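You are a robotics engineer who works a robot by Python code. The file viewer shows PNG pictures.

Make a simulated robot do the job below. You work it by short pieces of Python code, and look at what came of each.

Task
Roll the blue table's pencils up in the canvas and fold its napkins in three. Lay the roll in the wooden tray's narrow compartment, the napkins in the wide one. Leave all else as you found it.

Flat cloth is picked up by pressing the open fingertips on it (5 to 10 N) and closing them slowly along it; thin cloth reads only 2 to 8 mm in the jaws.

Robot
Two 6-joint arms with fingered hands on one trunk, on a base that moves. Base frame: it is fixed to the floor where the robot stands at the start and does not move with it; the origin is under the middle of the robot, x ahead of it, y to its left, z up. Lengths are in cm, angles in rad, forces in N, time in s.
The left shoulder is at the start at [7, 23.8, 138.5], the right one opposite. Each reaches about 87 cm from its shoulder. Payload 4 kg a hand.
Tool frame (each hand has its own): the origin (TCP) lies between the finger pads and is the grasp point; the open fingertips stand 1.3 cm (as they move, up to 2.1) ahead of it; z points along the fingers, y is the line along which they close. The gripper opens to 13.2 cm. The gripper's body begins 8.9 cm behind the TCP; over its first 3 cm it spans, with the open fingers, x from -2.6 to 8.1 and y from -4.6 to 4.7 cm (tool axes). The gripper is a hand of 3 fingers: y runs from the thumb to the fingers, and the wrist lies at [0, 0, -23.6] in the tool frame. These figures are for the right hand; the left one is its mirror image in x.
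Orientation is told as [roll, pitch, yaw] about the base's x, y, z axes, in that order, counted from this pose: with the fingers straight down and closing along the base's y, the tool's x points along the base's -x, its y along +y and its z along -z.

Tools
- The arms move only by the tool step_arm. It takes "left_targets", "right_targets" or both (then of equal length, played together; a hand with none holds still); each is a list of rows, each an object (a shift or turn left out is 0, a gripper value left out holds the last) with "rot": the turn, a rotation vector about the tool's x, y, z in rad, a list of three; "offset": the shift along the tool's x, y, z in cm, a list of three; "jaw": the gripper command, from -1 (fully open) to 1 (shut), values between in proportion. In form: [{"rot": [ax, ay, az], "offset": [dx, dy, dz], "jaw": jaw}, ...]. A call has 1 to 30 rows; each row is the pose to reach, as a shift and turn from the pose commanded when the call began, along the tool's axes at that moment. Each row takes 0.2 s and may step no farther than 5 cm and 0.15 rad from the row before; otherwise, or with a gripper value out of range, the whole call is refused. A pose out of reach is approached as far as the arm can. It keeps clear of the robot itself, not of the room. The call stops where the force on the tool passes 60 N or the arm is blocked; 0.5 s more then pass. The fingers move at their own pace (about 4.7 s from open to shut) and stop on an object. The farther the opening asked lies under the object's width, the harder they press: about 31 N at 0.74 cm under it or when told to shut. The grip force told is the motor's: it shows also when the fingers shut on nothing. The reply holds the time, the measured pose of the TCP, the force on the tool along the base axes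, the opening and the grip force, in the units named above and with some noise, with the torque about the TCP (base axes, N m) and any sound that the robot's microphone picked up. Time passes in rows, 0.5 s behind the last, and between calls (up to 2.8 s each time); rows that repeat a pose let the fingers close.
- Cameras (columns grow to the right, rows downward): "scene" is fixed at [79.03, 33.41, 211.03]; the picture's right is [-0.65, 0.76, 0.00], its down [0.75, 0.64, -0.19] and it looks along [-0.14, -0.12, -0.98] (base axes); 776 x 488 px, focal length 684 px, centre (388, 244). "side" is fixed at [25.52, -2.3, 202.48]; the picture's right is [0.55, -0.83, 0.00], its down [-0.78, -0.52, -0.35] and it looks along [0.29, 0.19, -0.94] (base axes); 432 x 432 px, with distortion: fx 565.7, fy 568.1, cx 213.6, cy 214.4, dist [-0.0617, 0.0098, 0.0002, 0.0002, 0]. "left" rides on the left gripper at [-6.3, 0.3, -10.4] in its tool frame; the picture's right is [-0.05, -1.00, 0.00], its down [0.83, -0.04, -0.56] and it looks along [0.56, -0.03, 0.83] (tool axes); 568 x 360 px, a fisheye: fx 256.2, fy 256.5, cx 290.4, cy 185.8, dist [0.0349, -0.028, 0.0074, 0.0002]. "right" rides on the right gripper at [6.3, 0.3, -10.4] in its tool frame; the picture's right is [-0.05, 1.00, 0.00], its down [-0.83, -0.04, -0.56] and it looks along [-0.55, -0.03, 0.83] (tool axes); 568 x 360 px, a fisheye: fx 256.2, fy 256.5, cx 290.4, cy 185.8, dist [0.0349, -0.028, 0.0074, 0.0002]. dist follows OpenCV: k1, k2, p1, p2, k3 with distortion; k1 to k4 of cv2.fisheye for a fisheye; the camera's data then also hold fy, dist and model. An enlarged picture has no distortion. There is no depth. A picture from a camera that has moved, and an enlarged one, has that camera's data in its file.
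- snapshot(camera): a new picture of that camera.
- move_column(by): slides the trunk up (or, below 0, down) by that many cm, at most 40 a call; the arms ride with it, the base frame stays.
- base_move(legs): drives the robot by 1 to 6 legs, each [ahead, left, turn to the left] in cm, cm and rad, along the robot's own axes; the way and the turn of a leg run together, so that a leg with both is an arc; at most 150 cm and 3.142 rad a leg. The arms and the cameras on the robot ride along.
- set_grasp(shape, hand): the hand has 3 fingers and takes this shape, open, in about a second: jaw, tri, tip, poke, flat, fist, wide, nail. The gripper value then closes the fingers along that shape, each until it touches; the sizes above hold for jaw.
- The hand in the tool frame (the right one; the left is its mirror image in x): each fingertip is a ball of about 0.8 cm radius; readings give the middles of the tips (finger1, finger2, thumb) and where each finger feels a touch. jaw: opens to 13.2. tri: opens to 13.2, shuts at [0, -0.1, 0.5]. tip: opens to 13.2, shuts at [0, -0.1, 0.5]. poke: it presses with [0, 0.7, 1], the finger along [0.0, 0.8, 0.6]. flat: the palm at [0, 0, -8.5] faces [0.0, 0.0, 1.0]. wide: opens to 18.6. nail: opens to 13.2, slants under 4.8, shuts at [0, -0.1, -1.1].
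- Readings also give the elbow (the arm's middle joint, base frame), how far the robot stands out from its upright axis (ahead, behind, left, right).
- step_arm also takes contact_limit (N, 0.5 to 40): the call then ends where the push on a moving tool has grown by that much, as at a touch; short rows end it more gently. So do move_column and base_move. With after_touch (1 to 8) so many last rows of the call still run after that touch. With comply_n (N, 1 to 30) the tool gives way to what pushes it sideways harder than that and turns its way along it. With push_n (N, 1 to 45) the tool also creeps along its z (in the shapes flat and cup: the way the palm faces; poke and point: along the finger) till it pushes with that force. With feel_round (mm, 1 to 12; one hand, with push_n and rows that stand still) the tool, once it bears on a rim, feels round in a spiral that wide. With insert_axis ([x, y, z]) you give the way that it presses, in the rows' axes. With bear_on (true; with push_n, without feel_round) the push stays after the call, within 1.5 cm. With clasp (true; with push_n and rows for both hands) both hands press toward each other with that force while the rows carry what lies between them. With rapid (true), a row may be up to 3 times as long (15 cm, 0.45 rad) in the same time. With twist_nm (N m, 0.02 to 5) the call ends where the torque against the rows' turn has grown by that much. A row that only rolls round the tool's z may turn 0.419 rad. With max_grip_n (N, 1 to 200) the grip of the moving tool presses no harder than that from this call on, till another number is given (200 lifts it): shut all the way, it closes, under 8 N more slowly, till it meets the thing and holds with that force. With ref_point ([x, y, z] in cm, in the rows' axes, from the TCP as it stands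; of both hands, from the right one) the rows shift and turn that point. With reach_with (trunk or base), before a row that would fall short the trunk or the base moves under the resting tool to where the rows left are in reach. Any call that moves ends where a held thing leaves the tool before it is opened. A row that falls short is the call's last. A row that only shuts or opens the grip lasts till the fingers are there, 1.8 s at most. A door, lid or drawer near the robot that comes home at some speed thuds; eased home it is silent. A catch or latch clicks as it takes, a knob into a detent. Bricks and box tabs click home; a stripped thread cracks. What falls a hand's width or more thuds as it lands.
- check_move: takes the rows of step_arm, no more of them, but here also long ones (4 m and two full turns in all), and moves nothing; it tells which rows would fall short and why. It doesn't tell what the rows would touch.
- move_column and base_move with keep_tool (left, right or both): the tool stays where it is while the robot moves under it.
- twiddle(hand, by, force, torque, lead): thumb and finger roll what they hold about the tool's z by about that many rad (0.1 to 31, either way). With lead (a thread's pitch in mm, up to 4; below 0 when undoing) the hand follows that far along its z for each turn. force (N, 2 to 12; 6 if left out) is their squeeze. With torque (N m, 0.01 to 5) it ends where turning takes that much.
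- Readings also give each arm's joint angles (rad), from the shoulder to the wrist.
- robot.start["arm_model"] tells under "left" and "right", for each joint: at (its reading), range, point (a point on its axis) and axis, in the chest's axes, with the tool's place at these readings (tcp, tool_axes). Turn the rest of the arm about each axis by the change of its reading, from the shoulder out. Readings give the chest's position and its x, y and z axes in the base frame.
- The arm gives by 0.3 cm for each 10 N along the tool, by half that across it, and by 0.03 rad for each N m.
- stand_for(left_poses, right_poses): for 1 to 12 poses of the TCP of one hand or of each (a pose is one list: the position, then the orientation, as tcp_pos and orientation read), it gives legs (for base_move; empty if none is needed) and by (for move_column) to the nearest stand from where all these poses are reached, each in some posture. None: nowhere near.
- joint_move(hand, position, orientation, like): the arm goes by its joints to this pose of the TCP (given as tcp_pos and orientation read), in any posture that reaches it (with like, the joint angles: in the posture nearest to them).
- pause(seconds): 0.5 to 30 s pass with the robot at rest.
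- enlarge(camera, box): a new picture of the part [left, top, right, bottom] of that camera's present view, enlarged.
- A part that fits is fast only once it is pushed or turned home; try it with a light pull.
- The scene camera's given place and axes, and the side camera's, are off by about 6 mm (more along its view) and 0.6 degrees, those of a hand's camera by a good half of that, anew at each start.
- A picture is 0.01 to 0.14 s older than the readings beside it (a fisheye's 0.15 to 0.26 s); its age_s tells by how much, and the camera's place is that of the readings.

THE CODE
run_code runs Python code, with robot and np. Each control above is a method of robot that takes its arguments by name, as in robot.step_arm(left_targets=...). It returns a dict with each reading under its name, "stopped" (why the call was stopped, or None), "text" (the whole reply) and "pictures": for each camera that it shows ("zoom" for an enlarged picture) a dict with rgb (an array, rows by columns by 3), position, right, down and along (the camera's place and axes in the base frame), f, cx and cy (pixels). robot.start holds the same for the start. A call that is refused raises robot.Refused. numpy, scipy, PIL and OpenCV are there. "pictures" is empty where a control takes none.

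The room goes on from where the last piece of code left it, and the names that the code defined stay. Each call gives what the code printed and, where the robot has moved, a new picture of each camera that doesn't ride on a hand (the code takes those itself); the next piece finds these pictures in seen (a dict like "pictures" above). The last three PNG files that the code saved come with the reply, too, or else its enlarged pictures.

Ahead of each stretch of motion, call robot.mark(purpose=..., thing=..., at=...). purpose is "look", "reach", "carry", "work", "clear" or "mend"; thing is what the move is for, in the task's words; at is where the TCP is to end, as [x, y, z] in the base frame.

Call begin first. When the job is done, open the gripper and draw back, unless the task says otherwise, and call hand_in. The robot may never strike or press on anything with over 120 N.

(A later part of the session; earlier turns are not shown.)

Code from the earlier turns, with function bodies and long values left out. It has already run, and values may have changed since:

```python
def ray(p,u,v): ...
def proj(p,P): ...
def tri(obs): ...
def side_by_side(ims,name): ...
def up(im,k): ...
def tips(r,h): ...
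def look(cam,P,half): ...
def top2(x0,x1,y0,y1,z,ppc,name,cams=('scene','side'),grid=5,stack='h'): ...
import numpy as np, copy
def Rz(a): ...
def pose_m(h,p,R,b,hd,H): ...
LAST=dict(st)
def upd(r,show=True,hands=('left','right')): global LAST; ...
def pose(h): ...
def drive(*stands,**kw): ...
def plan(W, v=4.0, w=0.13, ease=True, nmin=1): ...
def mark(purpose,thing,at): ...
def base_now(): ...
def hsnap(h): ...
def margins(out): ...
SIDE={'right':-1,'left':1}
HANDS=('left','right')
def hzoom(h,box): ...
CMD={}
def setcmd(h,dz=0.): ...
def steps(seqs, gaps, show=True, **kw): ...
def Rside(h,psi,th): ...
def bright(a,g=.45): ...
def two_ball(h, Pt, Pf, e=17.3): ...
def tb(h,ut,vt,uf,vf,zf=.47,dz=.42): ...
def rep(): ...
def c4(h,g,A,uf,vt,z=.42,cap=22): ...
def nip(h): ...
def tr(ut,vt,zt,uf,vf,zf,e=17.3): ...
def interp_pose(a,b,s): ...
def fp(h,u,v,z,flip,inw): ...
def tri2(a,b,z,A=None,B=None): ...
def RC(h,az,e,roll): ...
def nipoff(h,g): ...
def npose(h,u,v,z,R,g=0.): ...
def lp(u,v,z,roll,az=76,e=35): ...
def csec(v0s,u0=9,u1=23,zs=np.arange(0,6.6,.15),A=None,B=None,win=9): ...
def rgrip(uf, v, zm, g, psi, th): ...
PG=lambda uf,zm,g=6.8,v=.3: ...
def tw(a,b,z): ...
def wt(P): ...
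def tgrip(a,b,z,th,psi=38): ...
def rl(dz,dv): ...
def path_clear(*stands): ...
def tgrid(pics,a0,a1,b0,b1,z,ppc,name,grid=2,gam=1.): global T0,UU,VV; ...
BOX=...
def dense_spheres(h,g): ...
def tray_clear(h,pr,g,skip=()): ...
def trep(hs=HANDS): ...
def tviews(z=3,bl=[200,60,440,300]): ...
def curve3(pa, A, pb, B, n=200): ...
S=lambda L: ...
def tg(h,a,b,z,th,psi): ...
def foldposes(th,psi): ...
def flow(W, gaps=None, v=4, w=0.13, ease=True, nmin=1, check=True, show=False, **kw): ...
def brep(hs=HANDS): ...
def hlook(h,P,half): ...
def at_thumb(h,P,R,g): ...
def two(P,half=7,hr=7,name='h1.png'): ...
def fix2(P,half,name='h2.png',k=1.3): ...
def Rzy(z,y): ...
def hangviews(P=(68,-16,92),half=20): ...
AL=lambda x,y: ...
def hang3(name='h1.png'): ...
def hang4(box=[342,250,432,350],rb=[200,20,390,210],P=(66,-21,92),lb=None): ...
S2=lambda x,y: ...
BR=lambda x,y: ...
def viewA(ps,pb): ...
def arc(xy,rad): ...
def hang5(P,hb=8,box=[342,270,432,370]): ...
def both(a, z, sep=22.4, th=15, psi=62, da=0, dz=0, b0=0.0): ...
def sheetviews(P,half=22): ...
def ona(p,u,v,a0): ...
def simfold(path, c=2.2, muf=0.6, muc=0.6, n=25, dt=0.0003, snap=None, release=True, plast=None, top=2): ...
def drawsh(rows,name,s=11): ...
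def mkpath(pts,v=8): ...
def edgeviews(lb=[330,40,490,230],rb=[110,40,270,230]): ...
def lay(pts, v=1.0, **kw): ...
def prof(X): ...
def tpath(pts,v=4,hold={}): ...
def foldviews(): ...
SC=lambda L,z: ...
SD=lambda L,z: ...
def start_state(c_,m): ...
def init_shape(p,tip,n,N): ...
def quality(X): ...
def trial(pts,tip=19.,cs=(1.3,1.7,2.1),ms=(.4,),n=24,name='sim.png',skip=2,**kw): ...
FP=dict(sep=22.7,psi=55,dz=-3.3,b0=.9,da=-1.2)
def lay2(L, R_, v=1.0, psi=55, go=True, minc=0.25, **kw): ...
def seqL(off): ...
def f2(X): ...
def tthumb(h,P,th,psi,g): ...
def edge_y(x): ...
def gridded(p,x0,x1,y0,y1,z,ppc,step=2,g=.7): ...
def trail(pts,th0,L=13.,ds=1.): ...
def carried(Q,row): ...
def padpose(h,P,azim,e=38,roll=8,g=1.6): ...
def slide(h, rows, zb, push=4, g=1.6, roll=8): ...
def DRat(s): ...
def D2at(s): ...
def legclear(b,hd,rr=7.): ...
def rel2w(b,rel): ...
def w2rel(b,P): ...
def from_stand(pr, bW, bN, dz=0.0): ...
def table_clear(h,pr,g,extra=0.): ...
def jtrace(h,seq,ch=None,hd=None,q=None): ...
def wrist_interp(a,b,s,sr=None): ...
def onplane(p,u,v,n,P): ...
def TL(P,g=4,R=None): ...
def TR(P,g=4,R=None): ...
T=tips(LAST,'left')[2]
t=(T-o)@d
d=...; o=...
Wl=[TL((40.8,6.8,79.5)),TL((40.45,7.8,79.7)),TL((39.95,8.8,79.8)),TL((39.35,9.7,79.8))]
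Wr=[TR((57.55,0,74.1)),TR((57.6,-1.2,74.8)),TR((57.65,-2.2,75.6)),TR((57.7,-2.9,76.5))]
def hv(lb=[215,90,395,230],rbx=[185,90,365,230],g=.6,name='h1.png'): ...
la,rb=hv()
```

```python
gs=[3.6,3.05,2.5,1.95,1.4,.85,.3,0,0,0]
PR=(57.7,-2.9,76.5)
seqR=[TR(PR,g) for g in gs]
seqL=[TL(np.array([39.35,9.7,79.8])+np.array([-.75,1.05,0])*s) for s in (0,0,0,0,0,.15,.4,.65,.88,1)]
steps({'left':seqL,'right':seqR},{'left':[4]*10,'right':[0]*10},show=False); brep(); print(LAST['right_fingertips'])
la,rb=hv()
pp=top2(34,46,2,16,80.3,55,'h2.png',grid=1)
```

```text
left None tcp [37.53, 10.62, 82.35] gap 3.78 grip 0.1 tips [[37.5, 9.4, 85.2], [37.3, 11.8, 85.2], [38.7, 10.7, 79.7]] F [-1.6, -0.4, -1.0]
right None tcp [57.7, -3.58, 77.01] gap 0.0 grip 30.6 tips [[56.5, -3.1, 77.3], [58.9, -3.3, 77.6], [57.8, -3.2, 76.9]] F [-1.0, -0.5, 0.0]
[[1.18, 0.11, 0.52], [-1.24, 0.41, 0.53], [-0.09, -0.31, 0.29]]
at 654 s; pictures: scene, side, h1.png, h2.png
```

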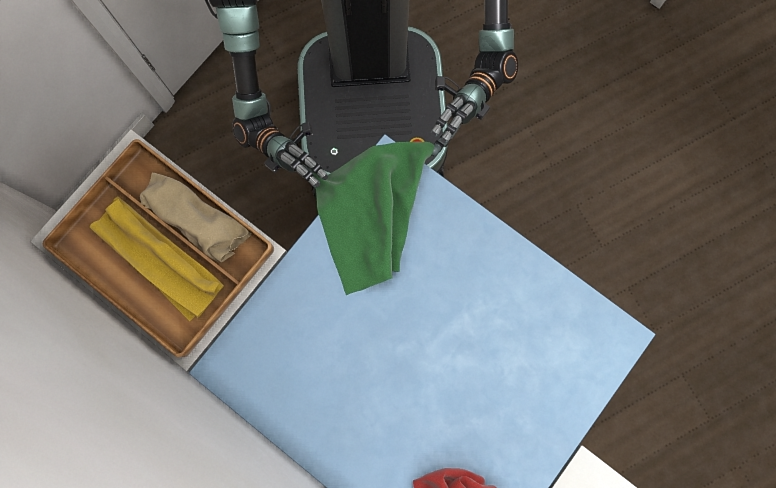

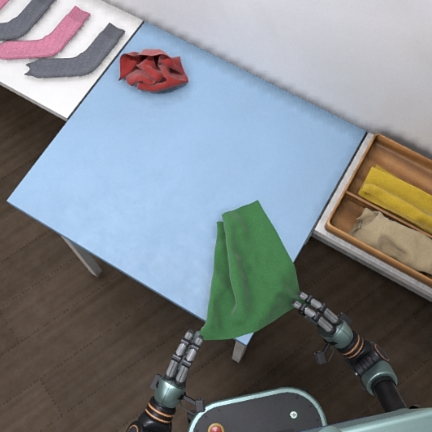

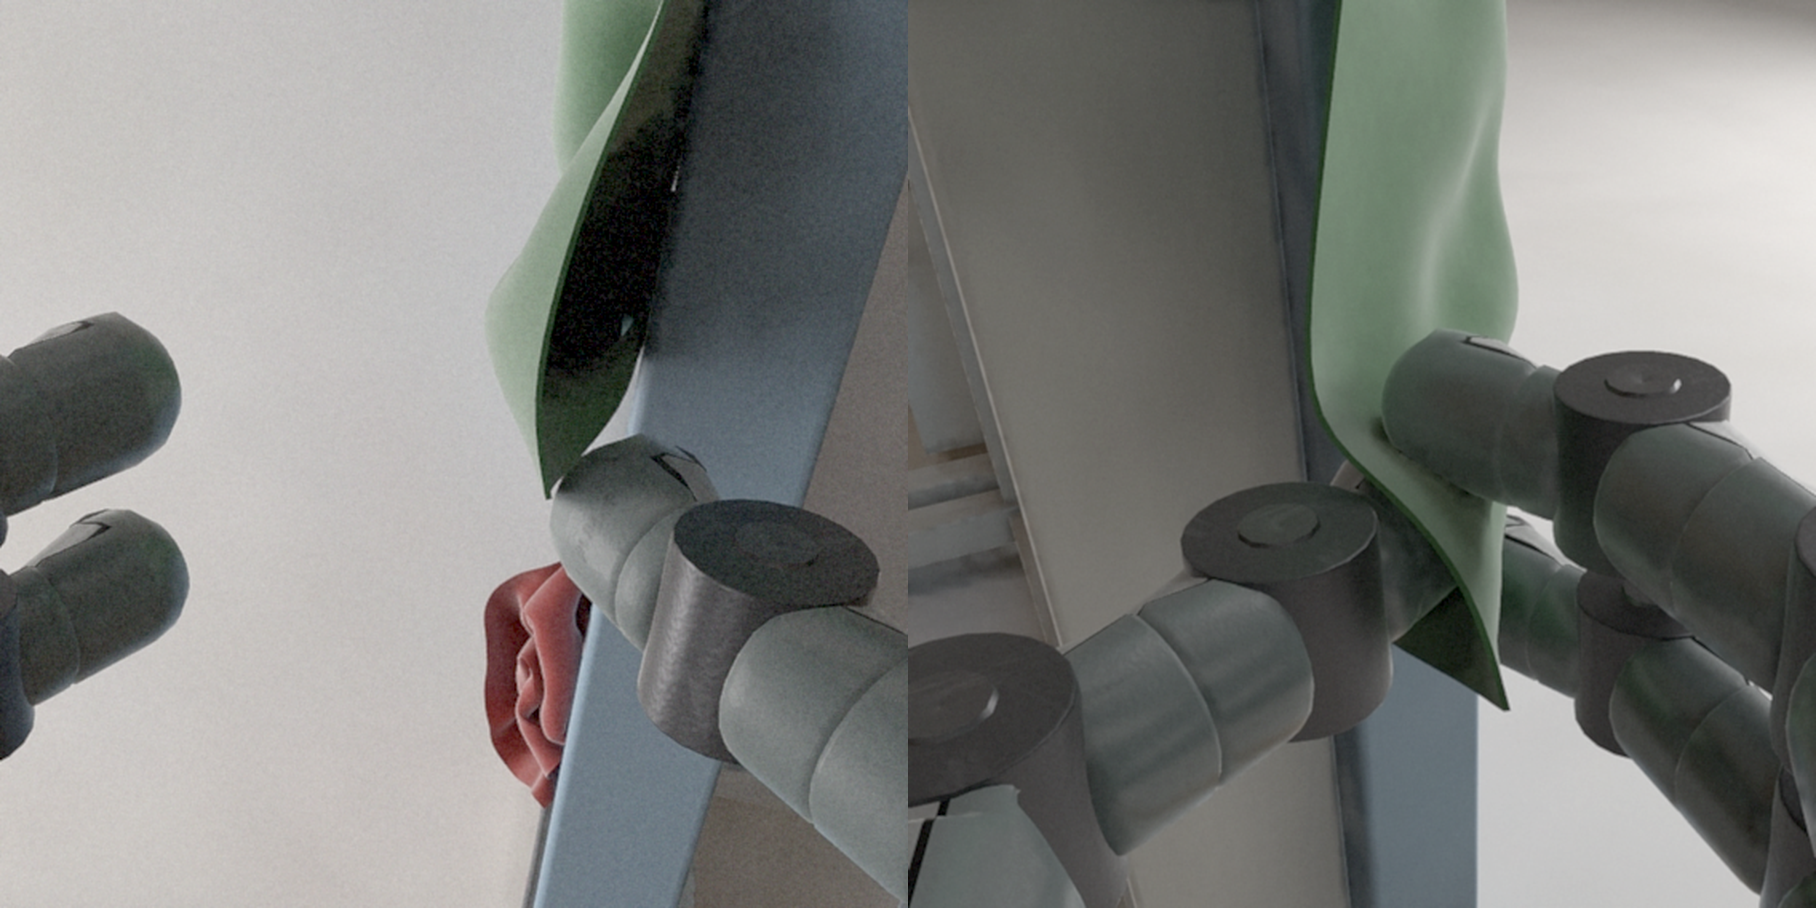

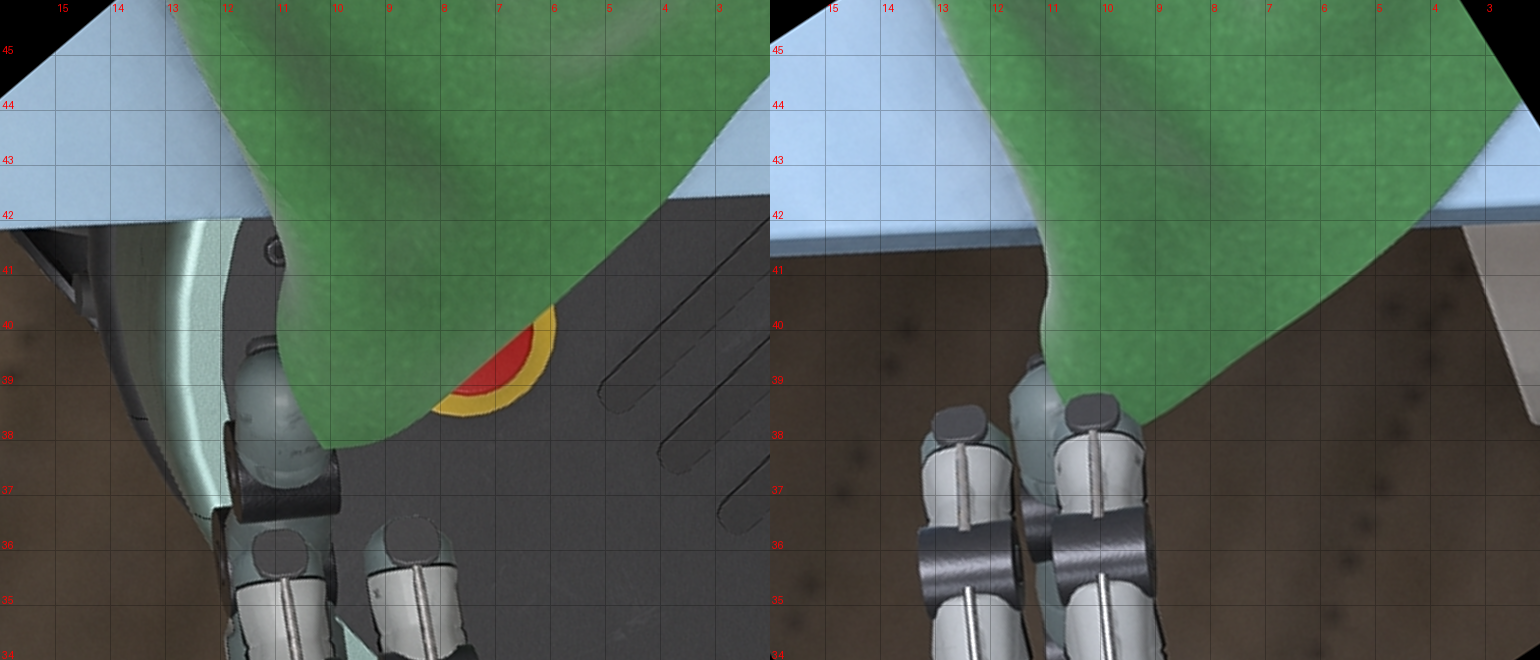

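```python
Wl=[TL((38.95,10.2,79.4)),TL((39.3,9.5,79.35)),TL((39.35,9.35,79.7))]
flow({'left':Wl},{'left':4},v=.55,w=.1)
la,rb=hv()
pp=top2(34,46,2,16,80.3,55,'h2.png',grid=1)
```

```text
5 rows {'left': (0.2, 4, 0.01)}
left None tcp [38.29, 9.15, 82.24] gap 3.78 grip 0.2 tips [[38.3, 8.0, 85.1], [38.0, 10.3, 85.1], [39.4, 9.2, 79.6]] F [-1.9, -0.2, -0.8]
at 655 s; pictures: scene, side, h1.png, h2.png
```

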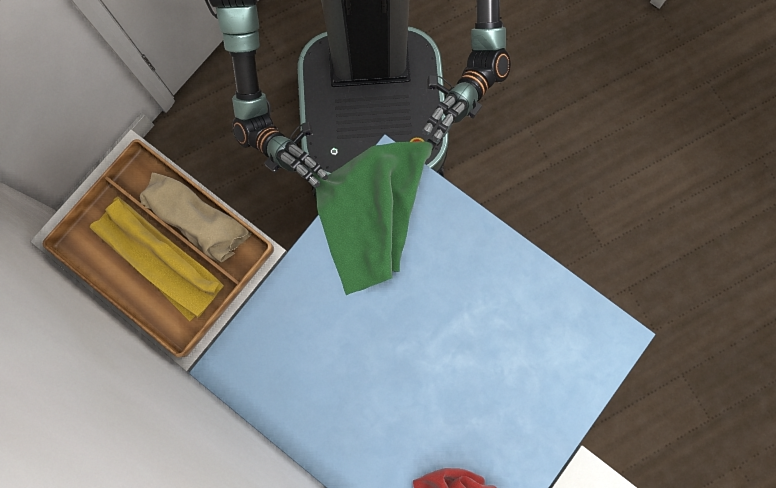

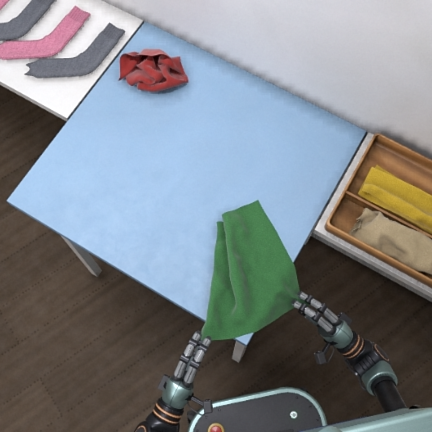

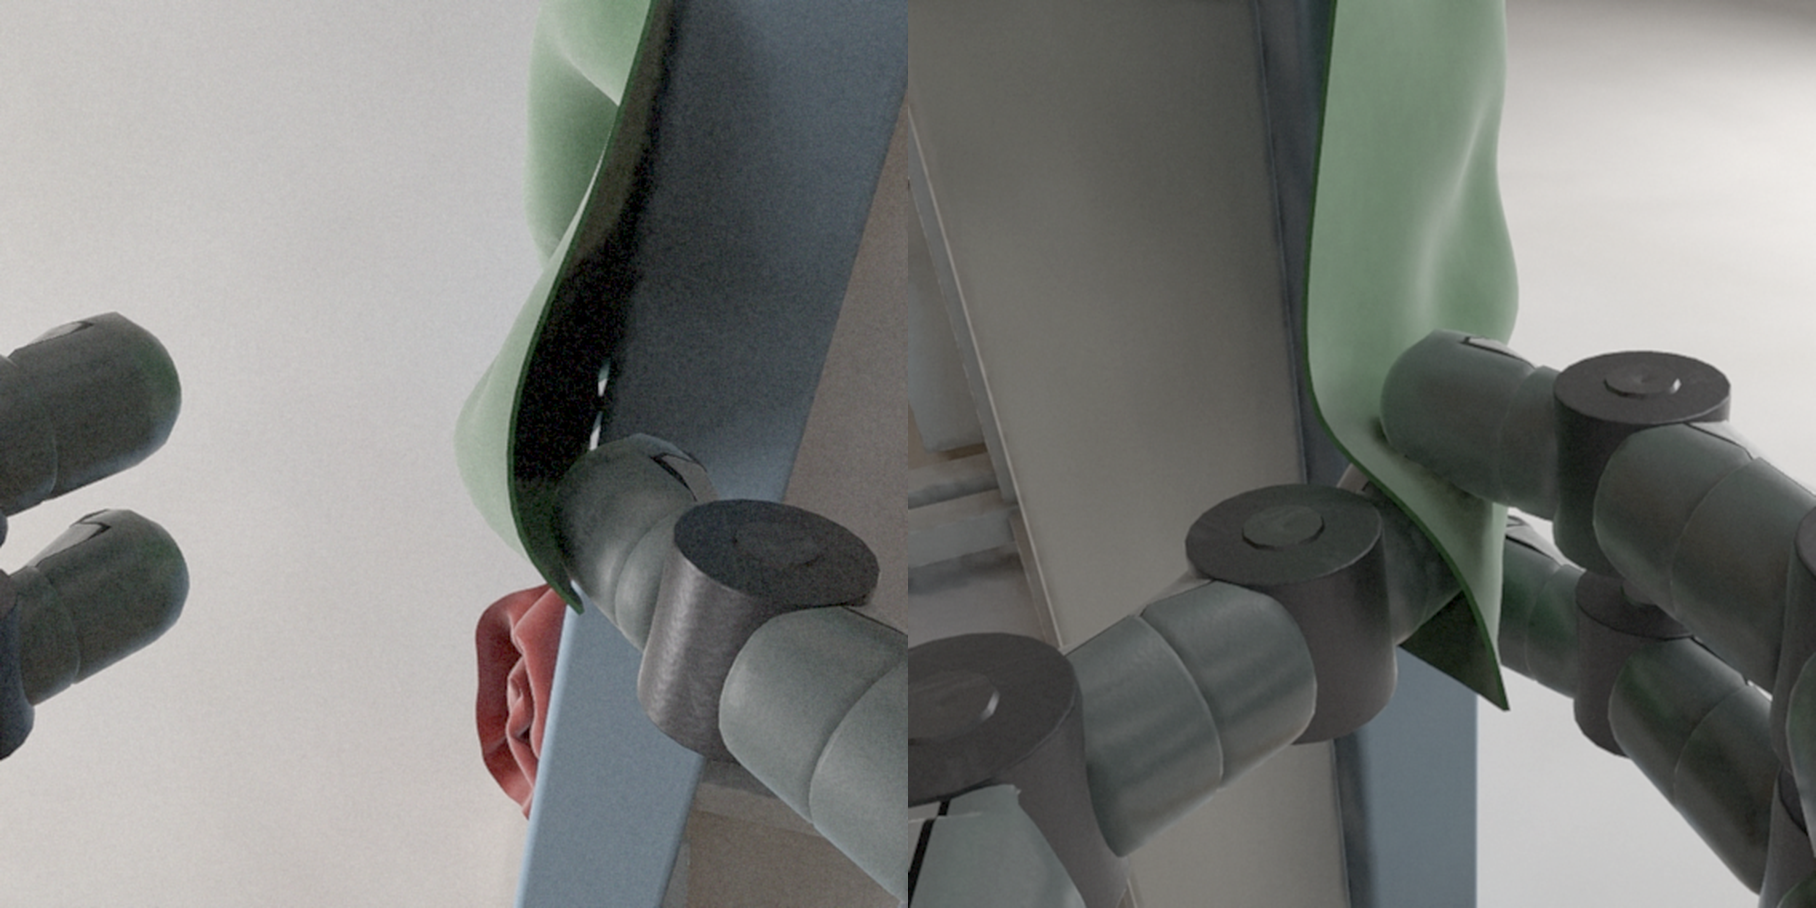

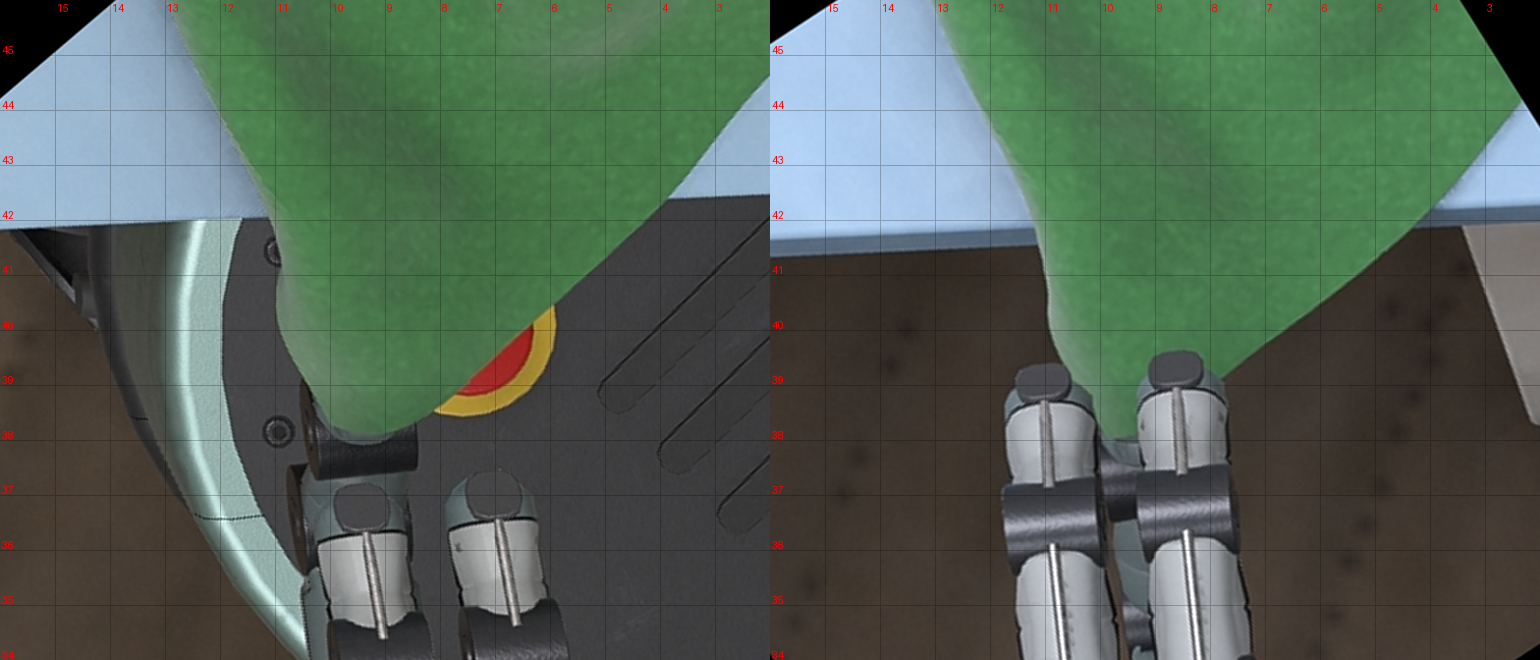

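```python
PL=np.array([39.5,9.35,79.95]); P_=np.array([39.35,9.35,79.7])
seqL=[TL(P_+(PL-P_)*min(1,(i+1)/2),g) for i,g in enumerate(gs)]
steps({'left':seqL},{'left':[0]*10},show=False); brep(); print(LAST['left_fingertips'])
la,rb=hv()
bW=base_now()
def rg_(h,f,l,z,th,psi,b=None):
    b=base_now() if b is None else b; R=Rz(b[2])@Rside(h,psi,th); return rel2w(b,(f,l,z))-R@np.array([0,0,.4]),R
def nip(h,pr=None): 
    p,R=pose(h) if pr is None else pr; return p+R@np.array([0,0,.4])
print({h:w2rel(bW,nip(h)).round(1) for h in HANDS})
for f in (48,52,56):
  for th,psi in((15,45),(25,45),(40,45),(40,55)):
    print(f,th,psi,[round(float(pose_m(h,*rg_(h,f,SIDE[h]*11.7,z,th,psi),bW[:2],bW[2],122)),2) for h in HANDS for z in(95,104)])
```

```text
left None tcp [38.92, 9.25, 80.55] gap 0.0 grip 31.0 tips [[39.4, 8.1, 81.1], [39.2, 10.6, 80.9], [39.4, 9.3, 80.3]] F [-1.8, -0.5, -0.8]
right None tcp [57.7, -3.59, 77.0] gap 0.0 grip 31.5 tips [[56.5, -3.1, 77.3], [58.9, -3.3, 77.6], [57.8, -3.2, 76.8]] F [-1.2, -0.7, -0.2]
[[-1.19, 0.4, 0.48], [1.27, 0.27, 0.51], [-0.03, -0.34, 0.43]]
{'left': array([34.7, 10. , 80.7]), 'right': array([ 39. , -11.9,  77.2])}
48 15 45 [0.22, 0.07, 0.21, 0.06]
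48 25 45 [0.37, 0.2, 0.36, 0.19]
48 40 45 [0.45, 0.4, 0.42, 0.39]
48 40 55 [0.52, 0.5, 0.5, 0.5]
52 15 45 [0.23, 0.07, 0.22, 0.07]
52 25 45 [0.36, 0.2, 0.35, 0.19]
52 40 45 [0.39, 0.42, 0.37, 0.41]
52 40 55 [0.46, 0.52, 0.44, 0.51]
56 15 45 [0.25, 0.1, 0.24, 0.1]
56 25 45 [0.37, 0.21, 0.35, 0.21]
56 40 45 [0.36, 0.42, 0.34, 0.4]
56 40 55 [0.43, 0.49, 0.41, 0.48]
at 657 s; pictures: scene, side, h1.png
```

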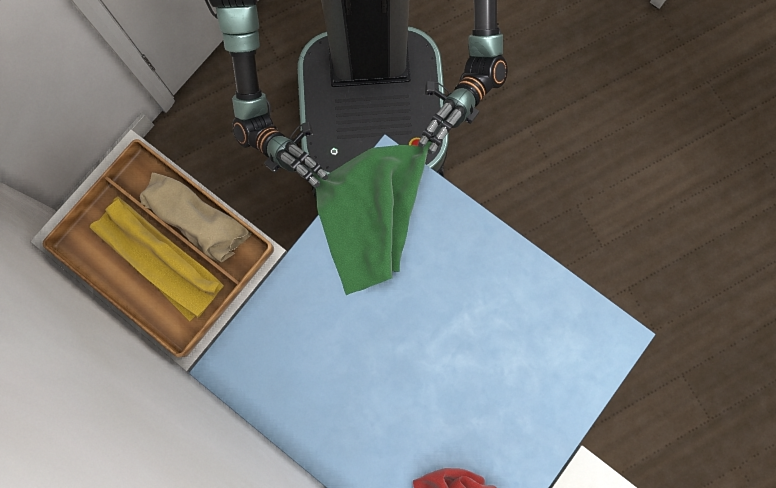

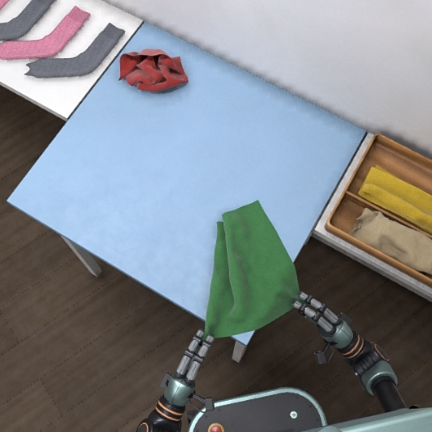

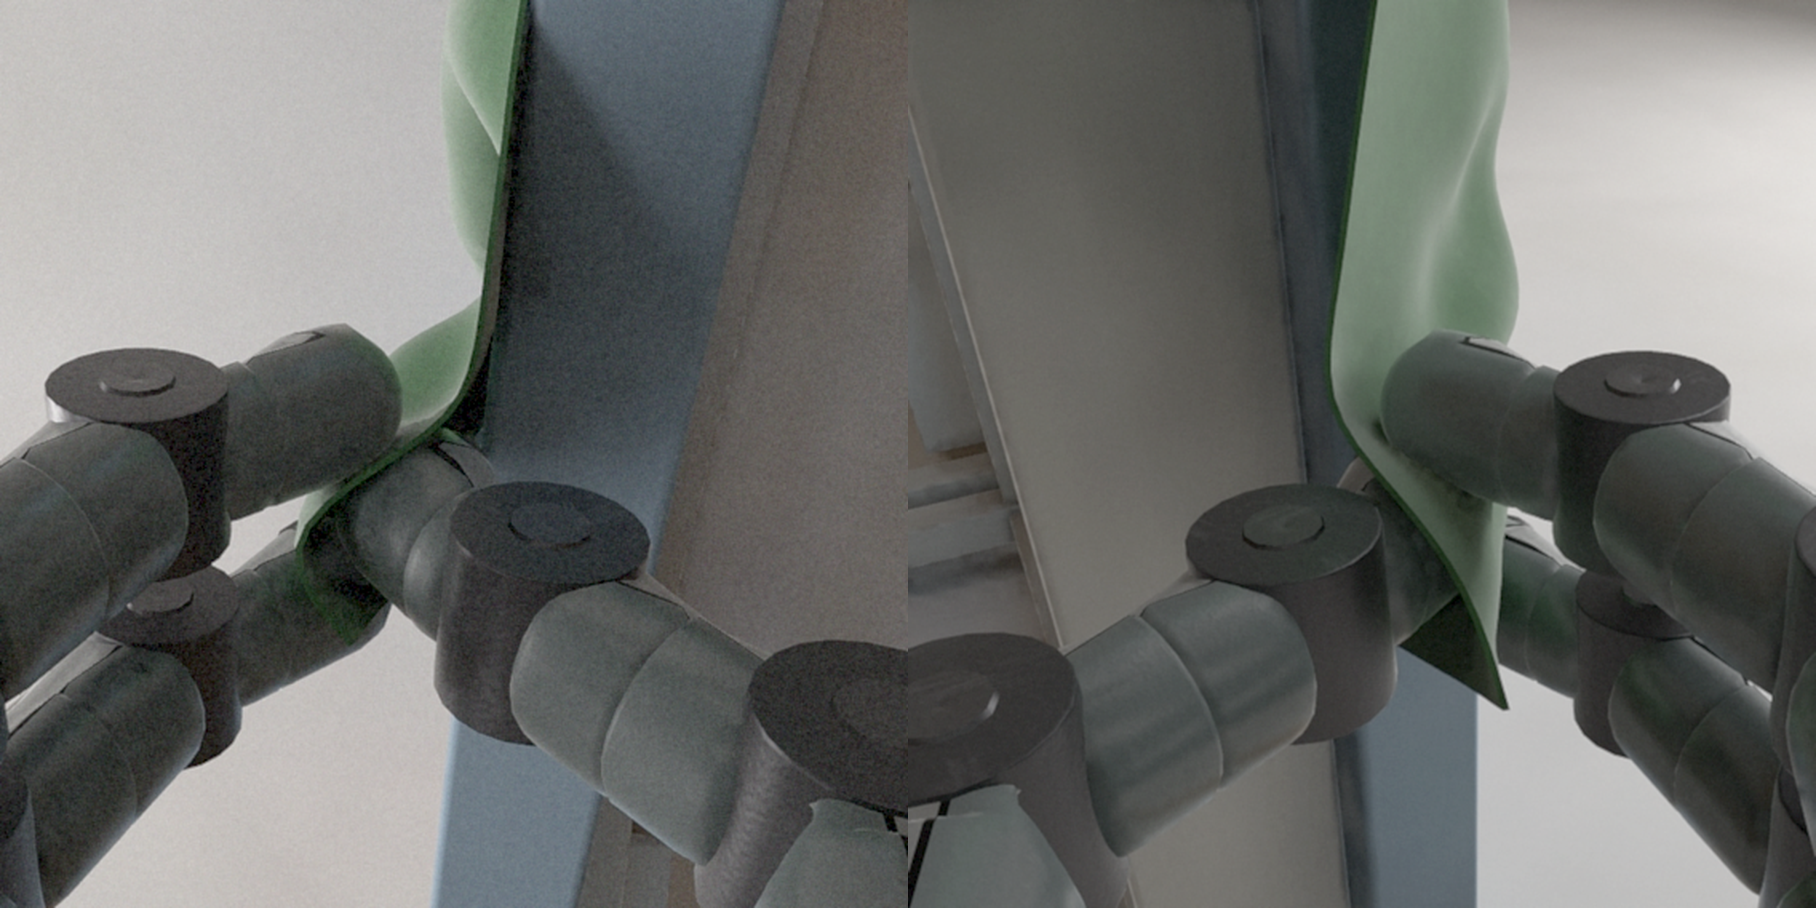

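```python
W={'left':[rg_('left',35,10.3,83.5,99,42),rg_('left',39,11.3,90,80,45),rg_('left',45,11.65,98,58,48),rg_('left',50,11.7,104,40,50)],
   'right':[rg_('right',38.3,-12.2,82,108,46),rg_('right',40,-11.8,90,82,46),rg_('right',45,-11.65,98,58,48),rg_('right',50,-11.7,104,40,50)]}
out,kn=plan({h:[CMD[h]]+W[h] for h in W},2.2,.1); print(margins(out),[min(table_clear(h,x,0)[0] for x in out[h]) for h in HANDS],np.round([np.linalg.norm(nip('left',a)-nip('right',b)) for a,b in zip(out['left'],out['right'])],1))
mark('carry','green napkin',W['left'][-1][0]+[0,0,9.5])
flow(W,{'left':0,'right':0},v=2.2,w=.1)
r=upd(robot.move_column(by=9.5)); setcmd('left'); setcmd('right'); brep()
a=hsnap('left'); b=hsnap('right'); side_by_side([up(bright(a['rgb'],.8),1.7),up(bright(b['rgb'],.8),1.7)],'h1.png')
s1,s2=fix2(rel2w(bW,(50,0,101)),17,k=1.35)
```

```text
{'left': (0.14, 11, 0.01, [0.26, 0.42, 0.0, 2.2, 1.22, -1.48, 0.27]), 'right': (0.14, 11, 0.02, [0.26, 0.4, 0.0, 2.2, 1.21, -1.49, 0.27])} [1.46, 3.77] [22.6 22.6 22.7 22.8 22.9 23.  23.  23.1 23.2 23.2 23.2 23.3 23.3 23.3 23.4 23.4 23.4]
17 rows {'left': (0.14, 11, 0.01), 'right': (0.14, 11, 0.02)}
left None tcp [48.76, 21.34, 104.11] gap 0.0 grip 30.8 tips [[49.5, 20.5, 104.8], [49.2, 22.4, 103.3], [48.9, 21.1, 103.8]] F [-0.1, -2.0, -0.2]
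right None tcp [65.51, 4.42, 104.11] gap 0.0 grip 31.4 tips [[64.5, 5.0, 104.6], [66.6, 5.0, 103.4], [65.4, 4.4, 103.9]] F [-1.4, 0.5, -0.6]
l [48.85, 21.43, 113.52] [0.916, -0.625, -1.443] F [0.3, -2.2, -0.3] gap 0.0 grip 31.2
r [65.63, 4.48, 113.49] [0.92, 0.628, -0.133] F [-1.6, 0.4, -0.5] gap 0.0 grip 31.0
left None tcp [48.85, 21.43, 113.52] gap 0.0 grip 31.2 tips [[49.6, 20.6, 114.2], [49.3, 22.5, 112.7], [49.0, 21.2, 113.2]] F [0.3, -2.2, -0.3]
right None tcp [65.63, 4.48, 113.49] gap 0.0 grip 31.0 tips [[64.6, 5.1, 114.0], [66.7, 5.0, 112.8], [65.5, 4.4, 113.2]] F [-1.6, 0.4, -0.5]
at 664 s; pictures: scene, side, h1.png, h2.png
```

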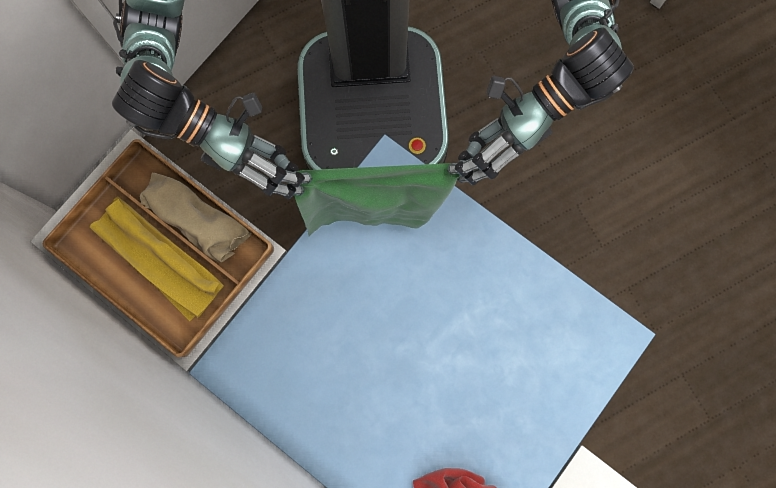

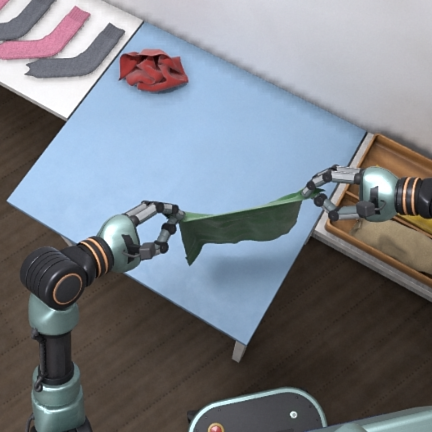

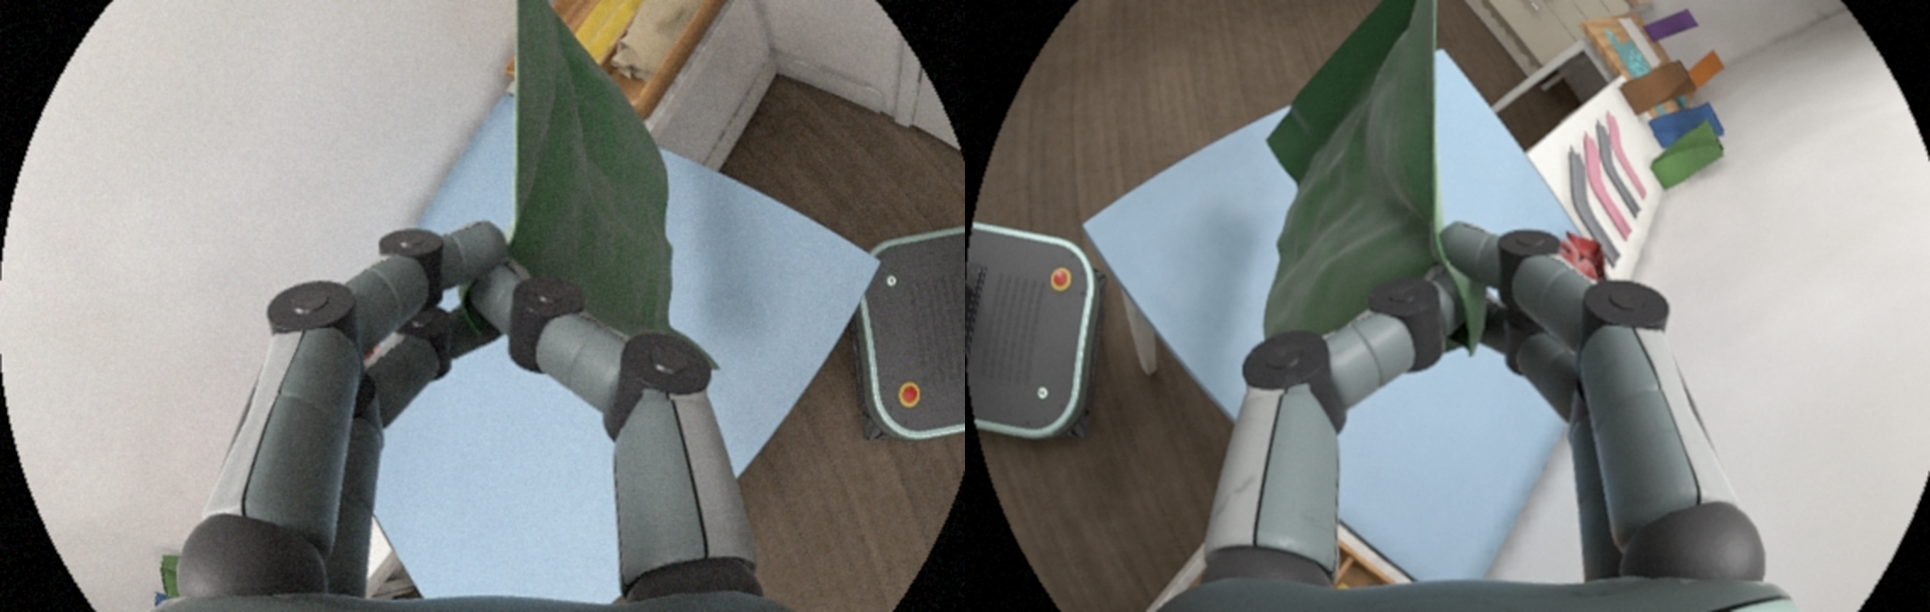

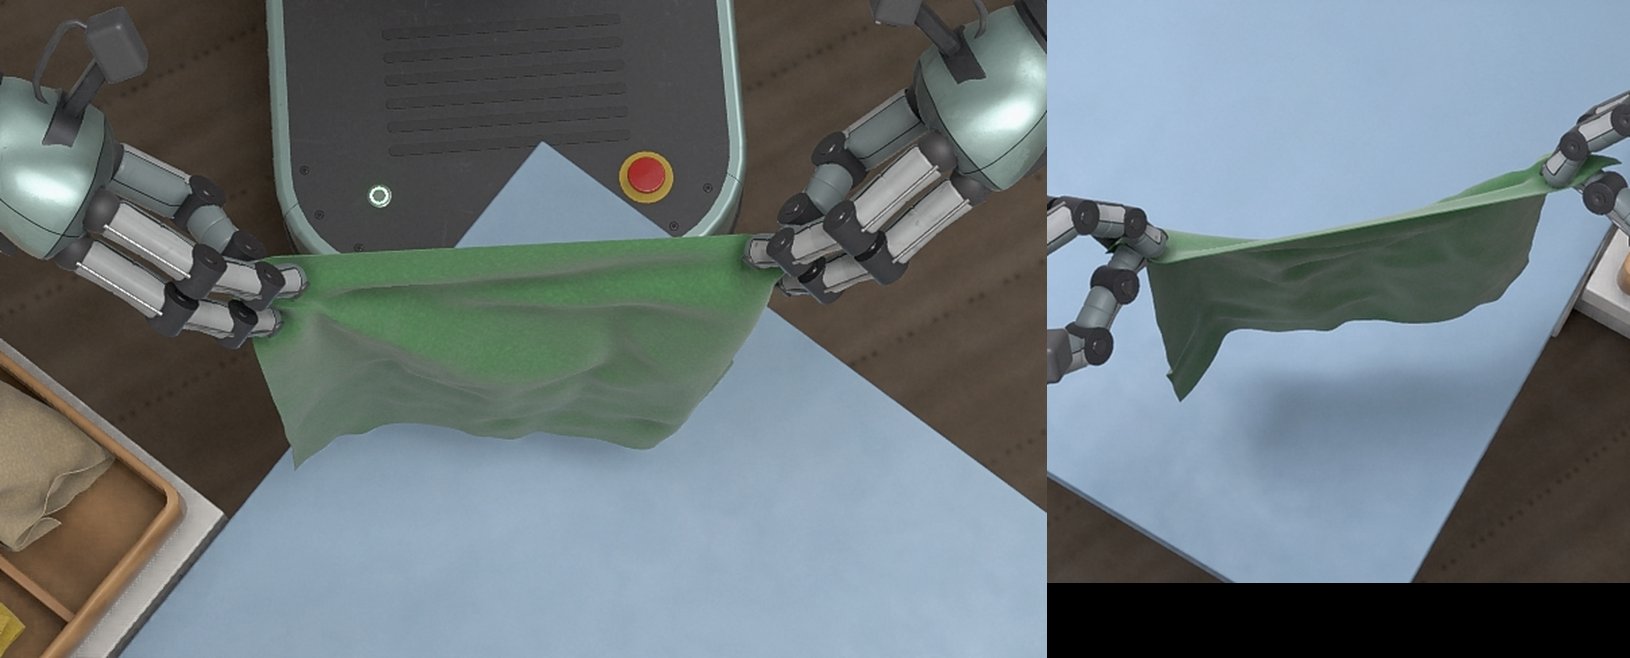

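```python
s1=look('scene',rel2w(bW,(49,0,93)),14); s2=look('side',rel2w(bW,(49,0,93)),15); rb=hzoom('right',[150,0,330,170]); la=hzoom('left',[290,0,470,240])
side_by_side([up(bright(s1['rgb'],.6),1.4),up(bright(s2['rgb'],.5),2)],'h1.png')
side_by_side([up(bright(la['rgb'],.55),1.6),up(bright(rb['rgb'],.55),1.6)],'h2.png')
```

```text
at 664 s; pictures: h1.png, h2.png
```

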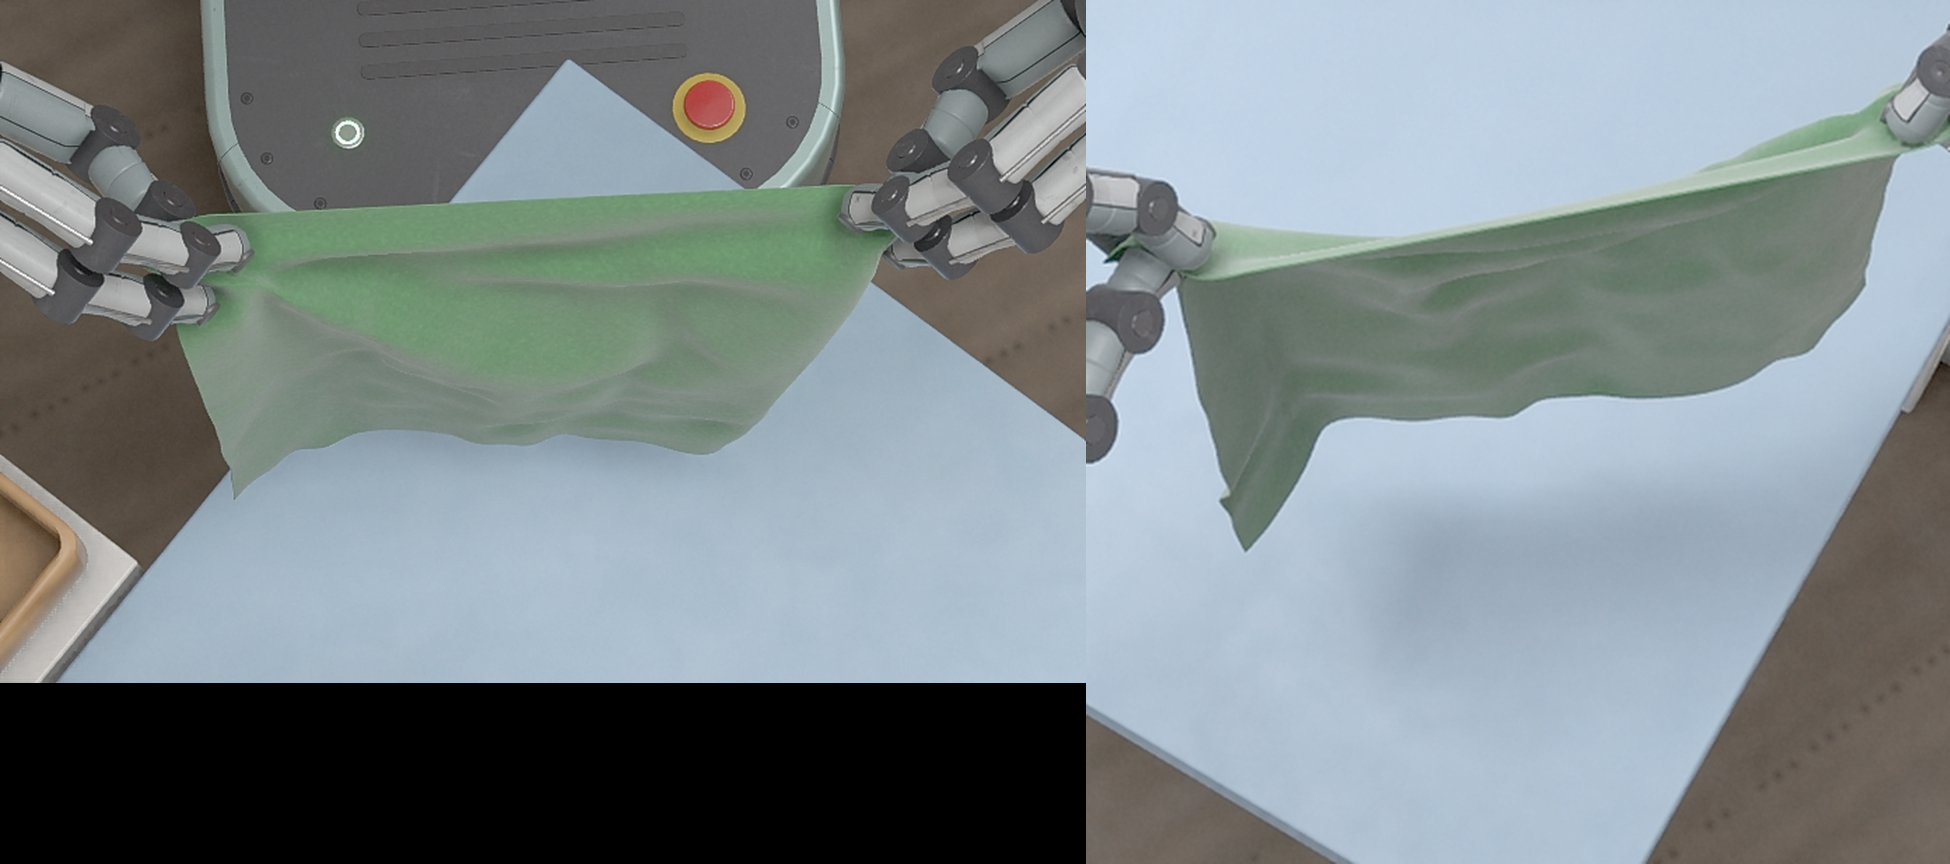

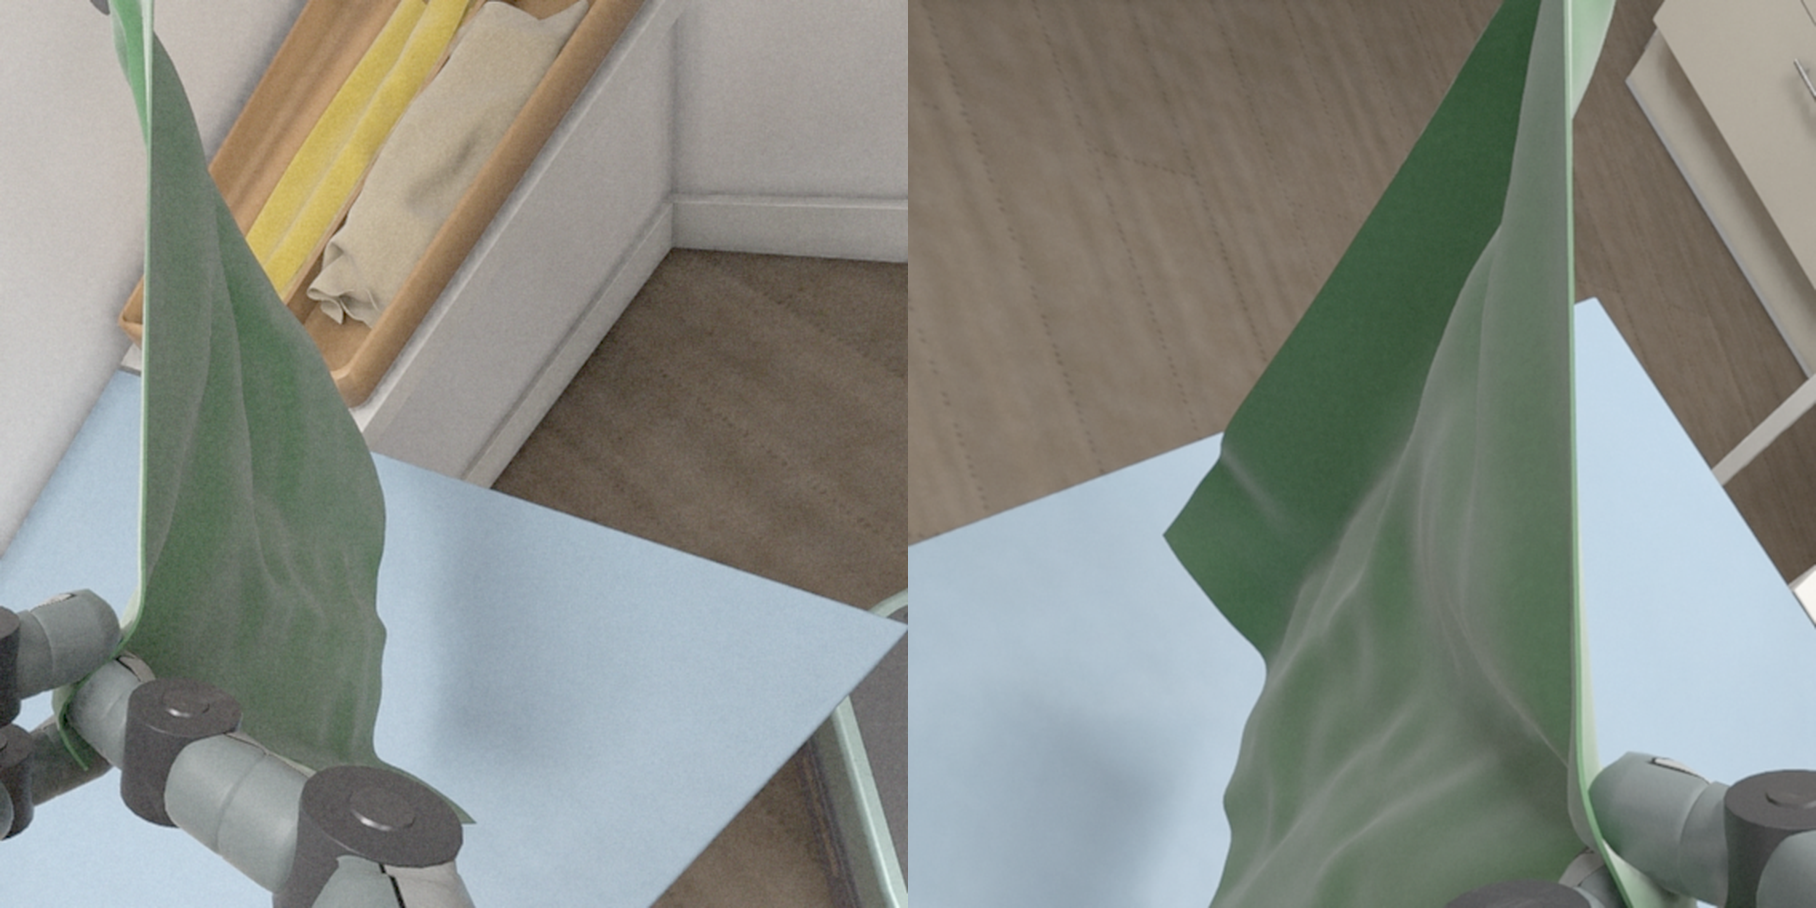

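```python
def RW(t): return w2rel(bW,t[0]).round(1),t[1]
S1=lambda u,v:(s1,u/1.4,v/1.4); S2=lambda u,v:(s2,(u-1086)/2,v/2); LA=lambda u,v:(la,u/1.6,v/1.6); RB=lambda u,v:(rb,(u-908)/1.6,v/1.6)
print('G4',RW(tri([S2(1246,551),LA(477,823),RB(1164,535)])))
print('bend',RW(tri([S2(1325,426),LA(377,756),RB(1266,662),S1(708,454)])))
print('mid bump',RW(tri([S2(1510,417),LA(386,631),RB(1224,803),S1(555,435)])))
print('G3',RW(tri([S1(234,498),S2(1865,284)])))
print('kink',RW(tri([S2(1221,498),RB(1222,450)])))
print({h:w2rel(bW,nip(h)).round(1) for h in HANDS})
print(BOX,FP)
```

```text
G4 (array([47.7, 10.7, 88. ]), [0.07, 0.06, 0.07])
bend (array([51.9,  6.8, 87.6]), [0.13, 0.13, 0.17, 0.39])
mid bump (array([50.8,  0.2, 88. ]), [0.03, 0.11, 0.13, 0.2])
G3 (array([ 52.8, -13.6,  89.3]), [0.01, 0.01])
kink (array([48.4, 11.2, 93. ]), [0.05, 0.05])
{'left': array([ 50.2,  11.6, 113.3]), 'right': array([ 50.2, -11.6, 113.3])}
{'near': ([-0.95, -17, -1], [-0.2, 17.3, 3.45]), 'div': ([8.45, -17, -1], [9.1, 17.3, 2.7]), 'far': ([25.3, -17, -1], [26, 17.3, 3.45]), 'lend': ([-1, 16.55, -1], [26, 17.3, 3.45]), 'rend': ([-1, -17, -1], [26, -16.3, 3.45]), 'floor': ([-1, -17, -5], [26, 17.3, 0]), 'wall': ([27.3, -99, -99], [40, 99, 99])} {'sep': 22.7, 'psi': 55, 'dz': -3.3, 'b0': 0.9, 'da': -1.2}
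at 664 s; pictures: none, as the robot has not moved
```

```python
legs_=[(21,-26,.4),(23.5,-26,.04),(34,-25.5,.04)]
print(path_clear(*legs_))
mark('carry','green napkin',tw(22,14,27))
drive(*legs_); setcmd('left'); setcmd('right'); print(base_now()); trep()
r_,l_,s1,s2=sheetviews(tw(10,0,12),22)
```

```text
3.3
l [83.33, -12.59, 113.59] [0.916, -0.627, -2.199] F [-1.7, -1.5, 0.9] gap 0.0 grip 31.3
r [83.92, -36.41, 113.59] [0.92, 0.628, -0.888] F [-12.9, -15.5, -5.1] gap 0.0 grip 30.9
base [33.88, -25.84, 0.022] chest [34.26, -25.62, 131.45]
[ 33.91  -25.628   0.023]
left None gap 0.0 grip 31.3 [[7.97, 2.55, 33.66], [8.98, 4.07, 32.15], [8.13, 3.6, 32.89]] F [-1.7, -1.5, 0.9]
right None gap 0.0 grip 30.9 [[7.19, -18.94, 33.5], [8.41, -20.39, 32.26], [7.39, -19.99, 32.96]] F [-12.9, -15.5, -5.1]
at 669 s; pictures: scene, side, h1.png, h2.png
```

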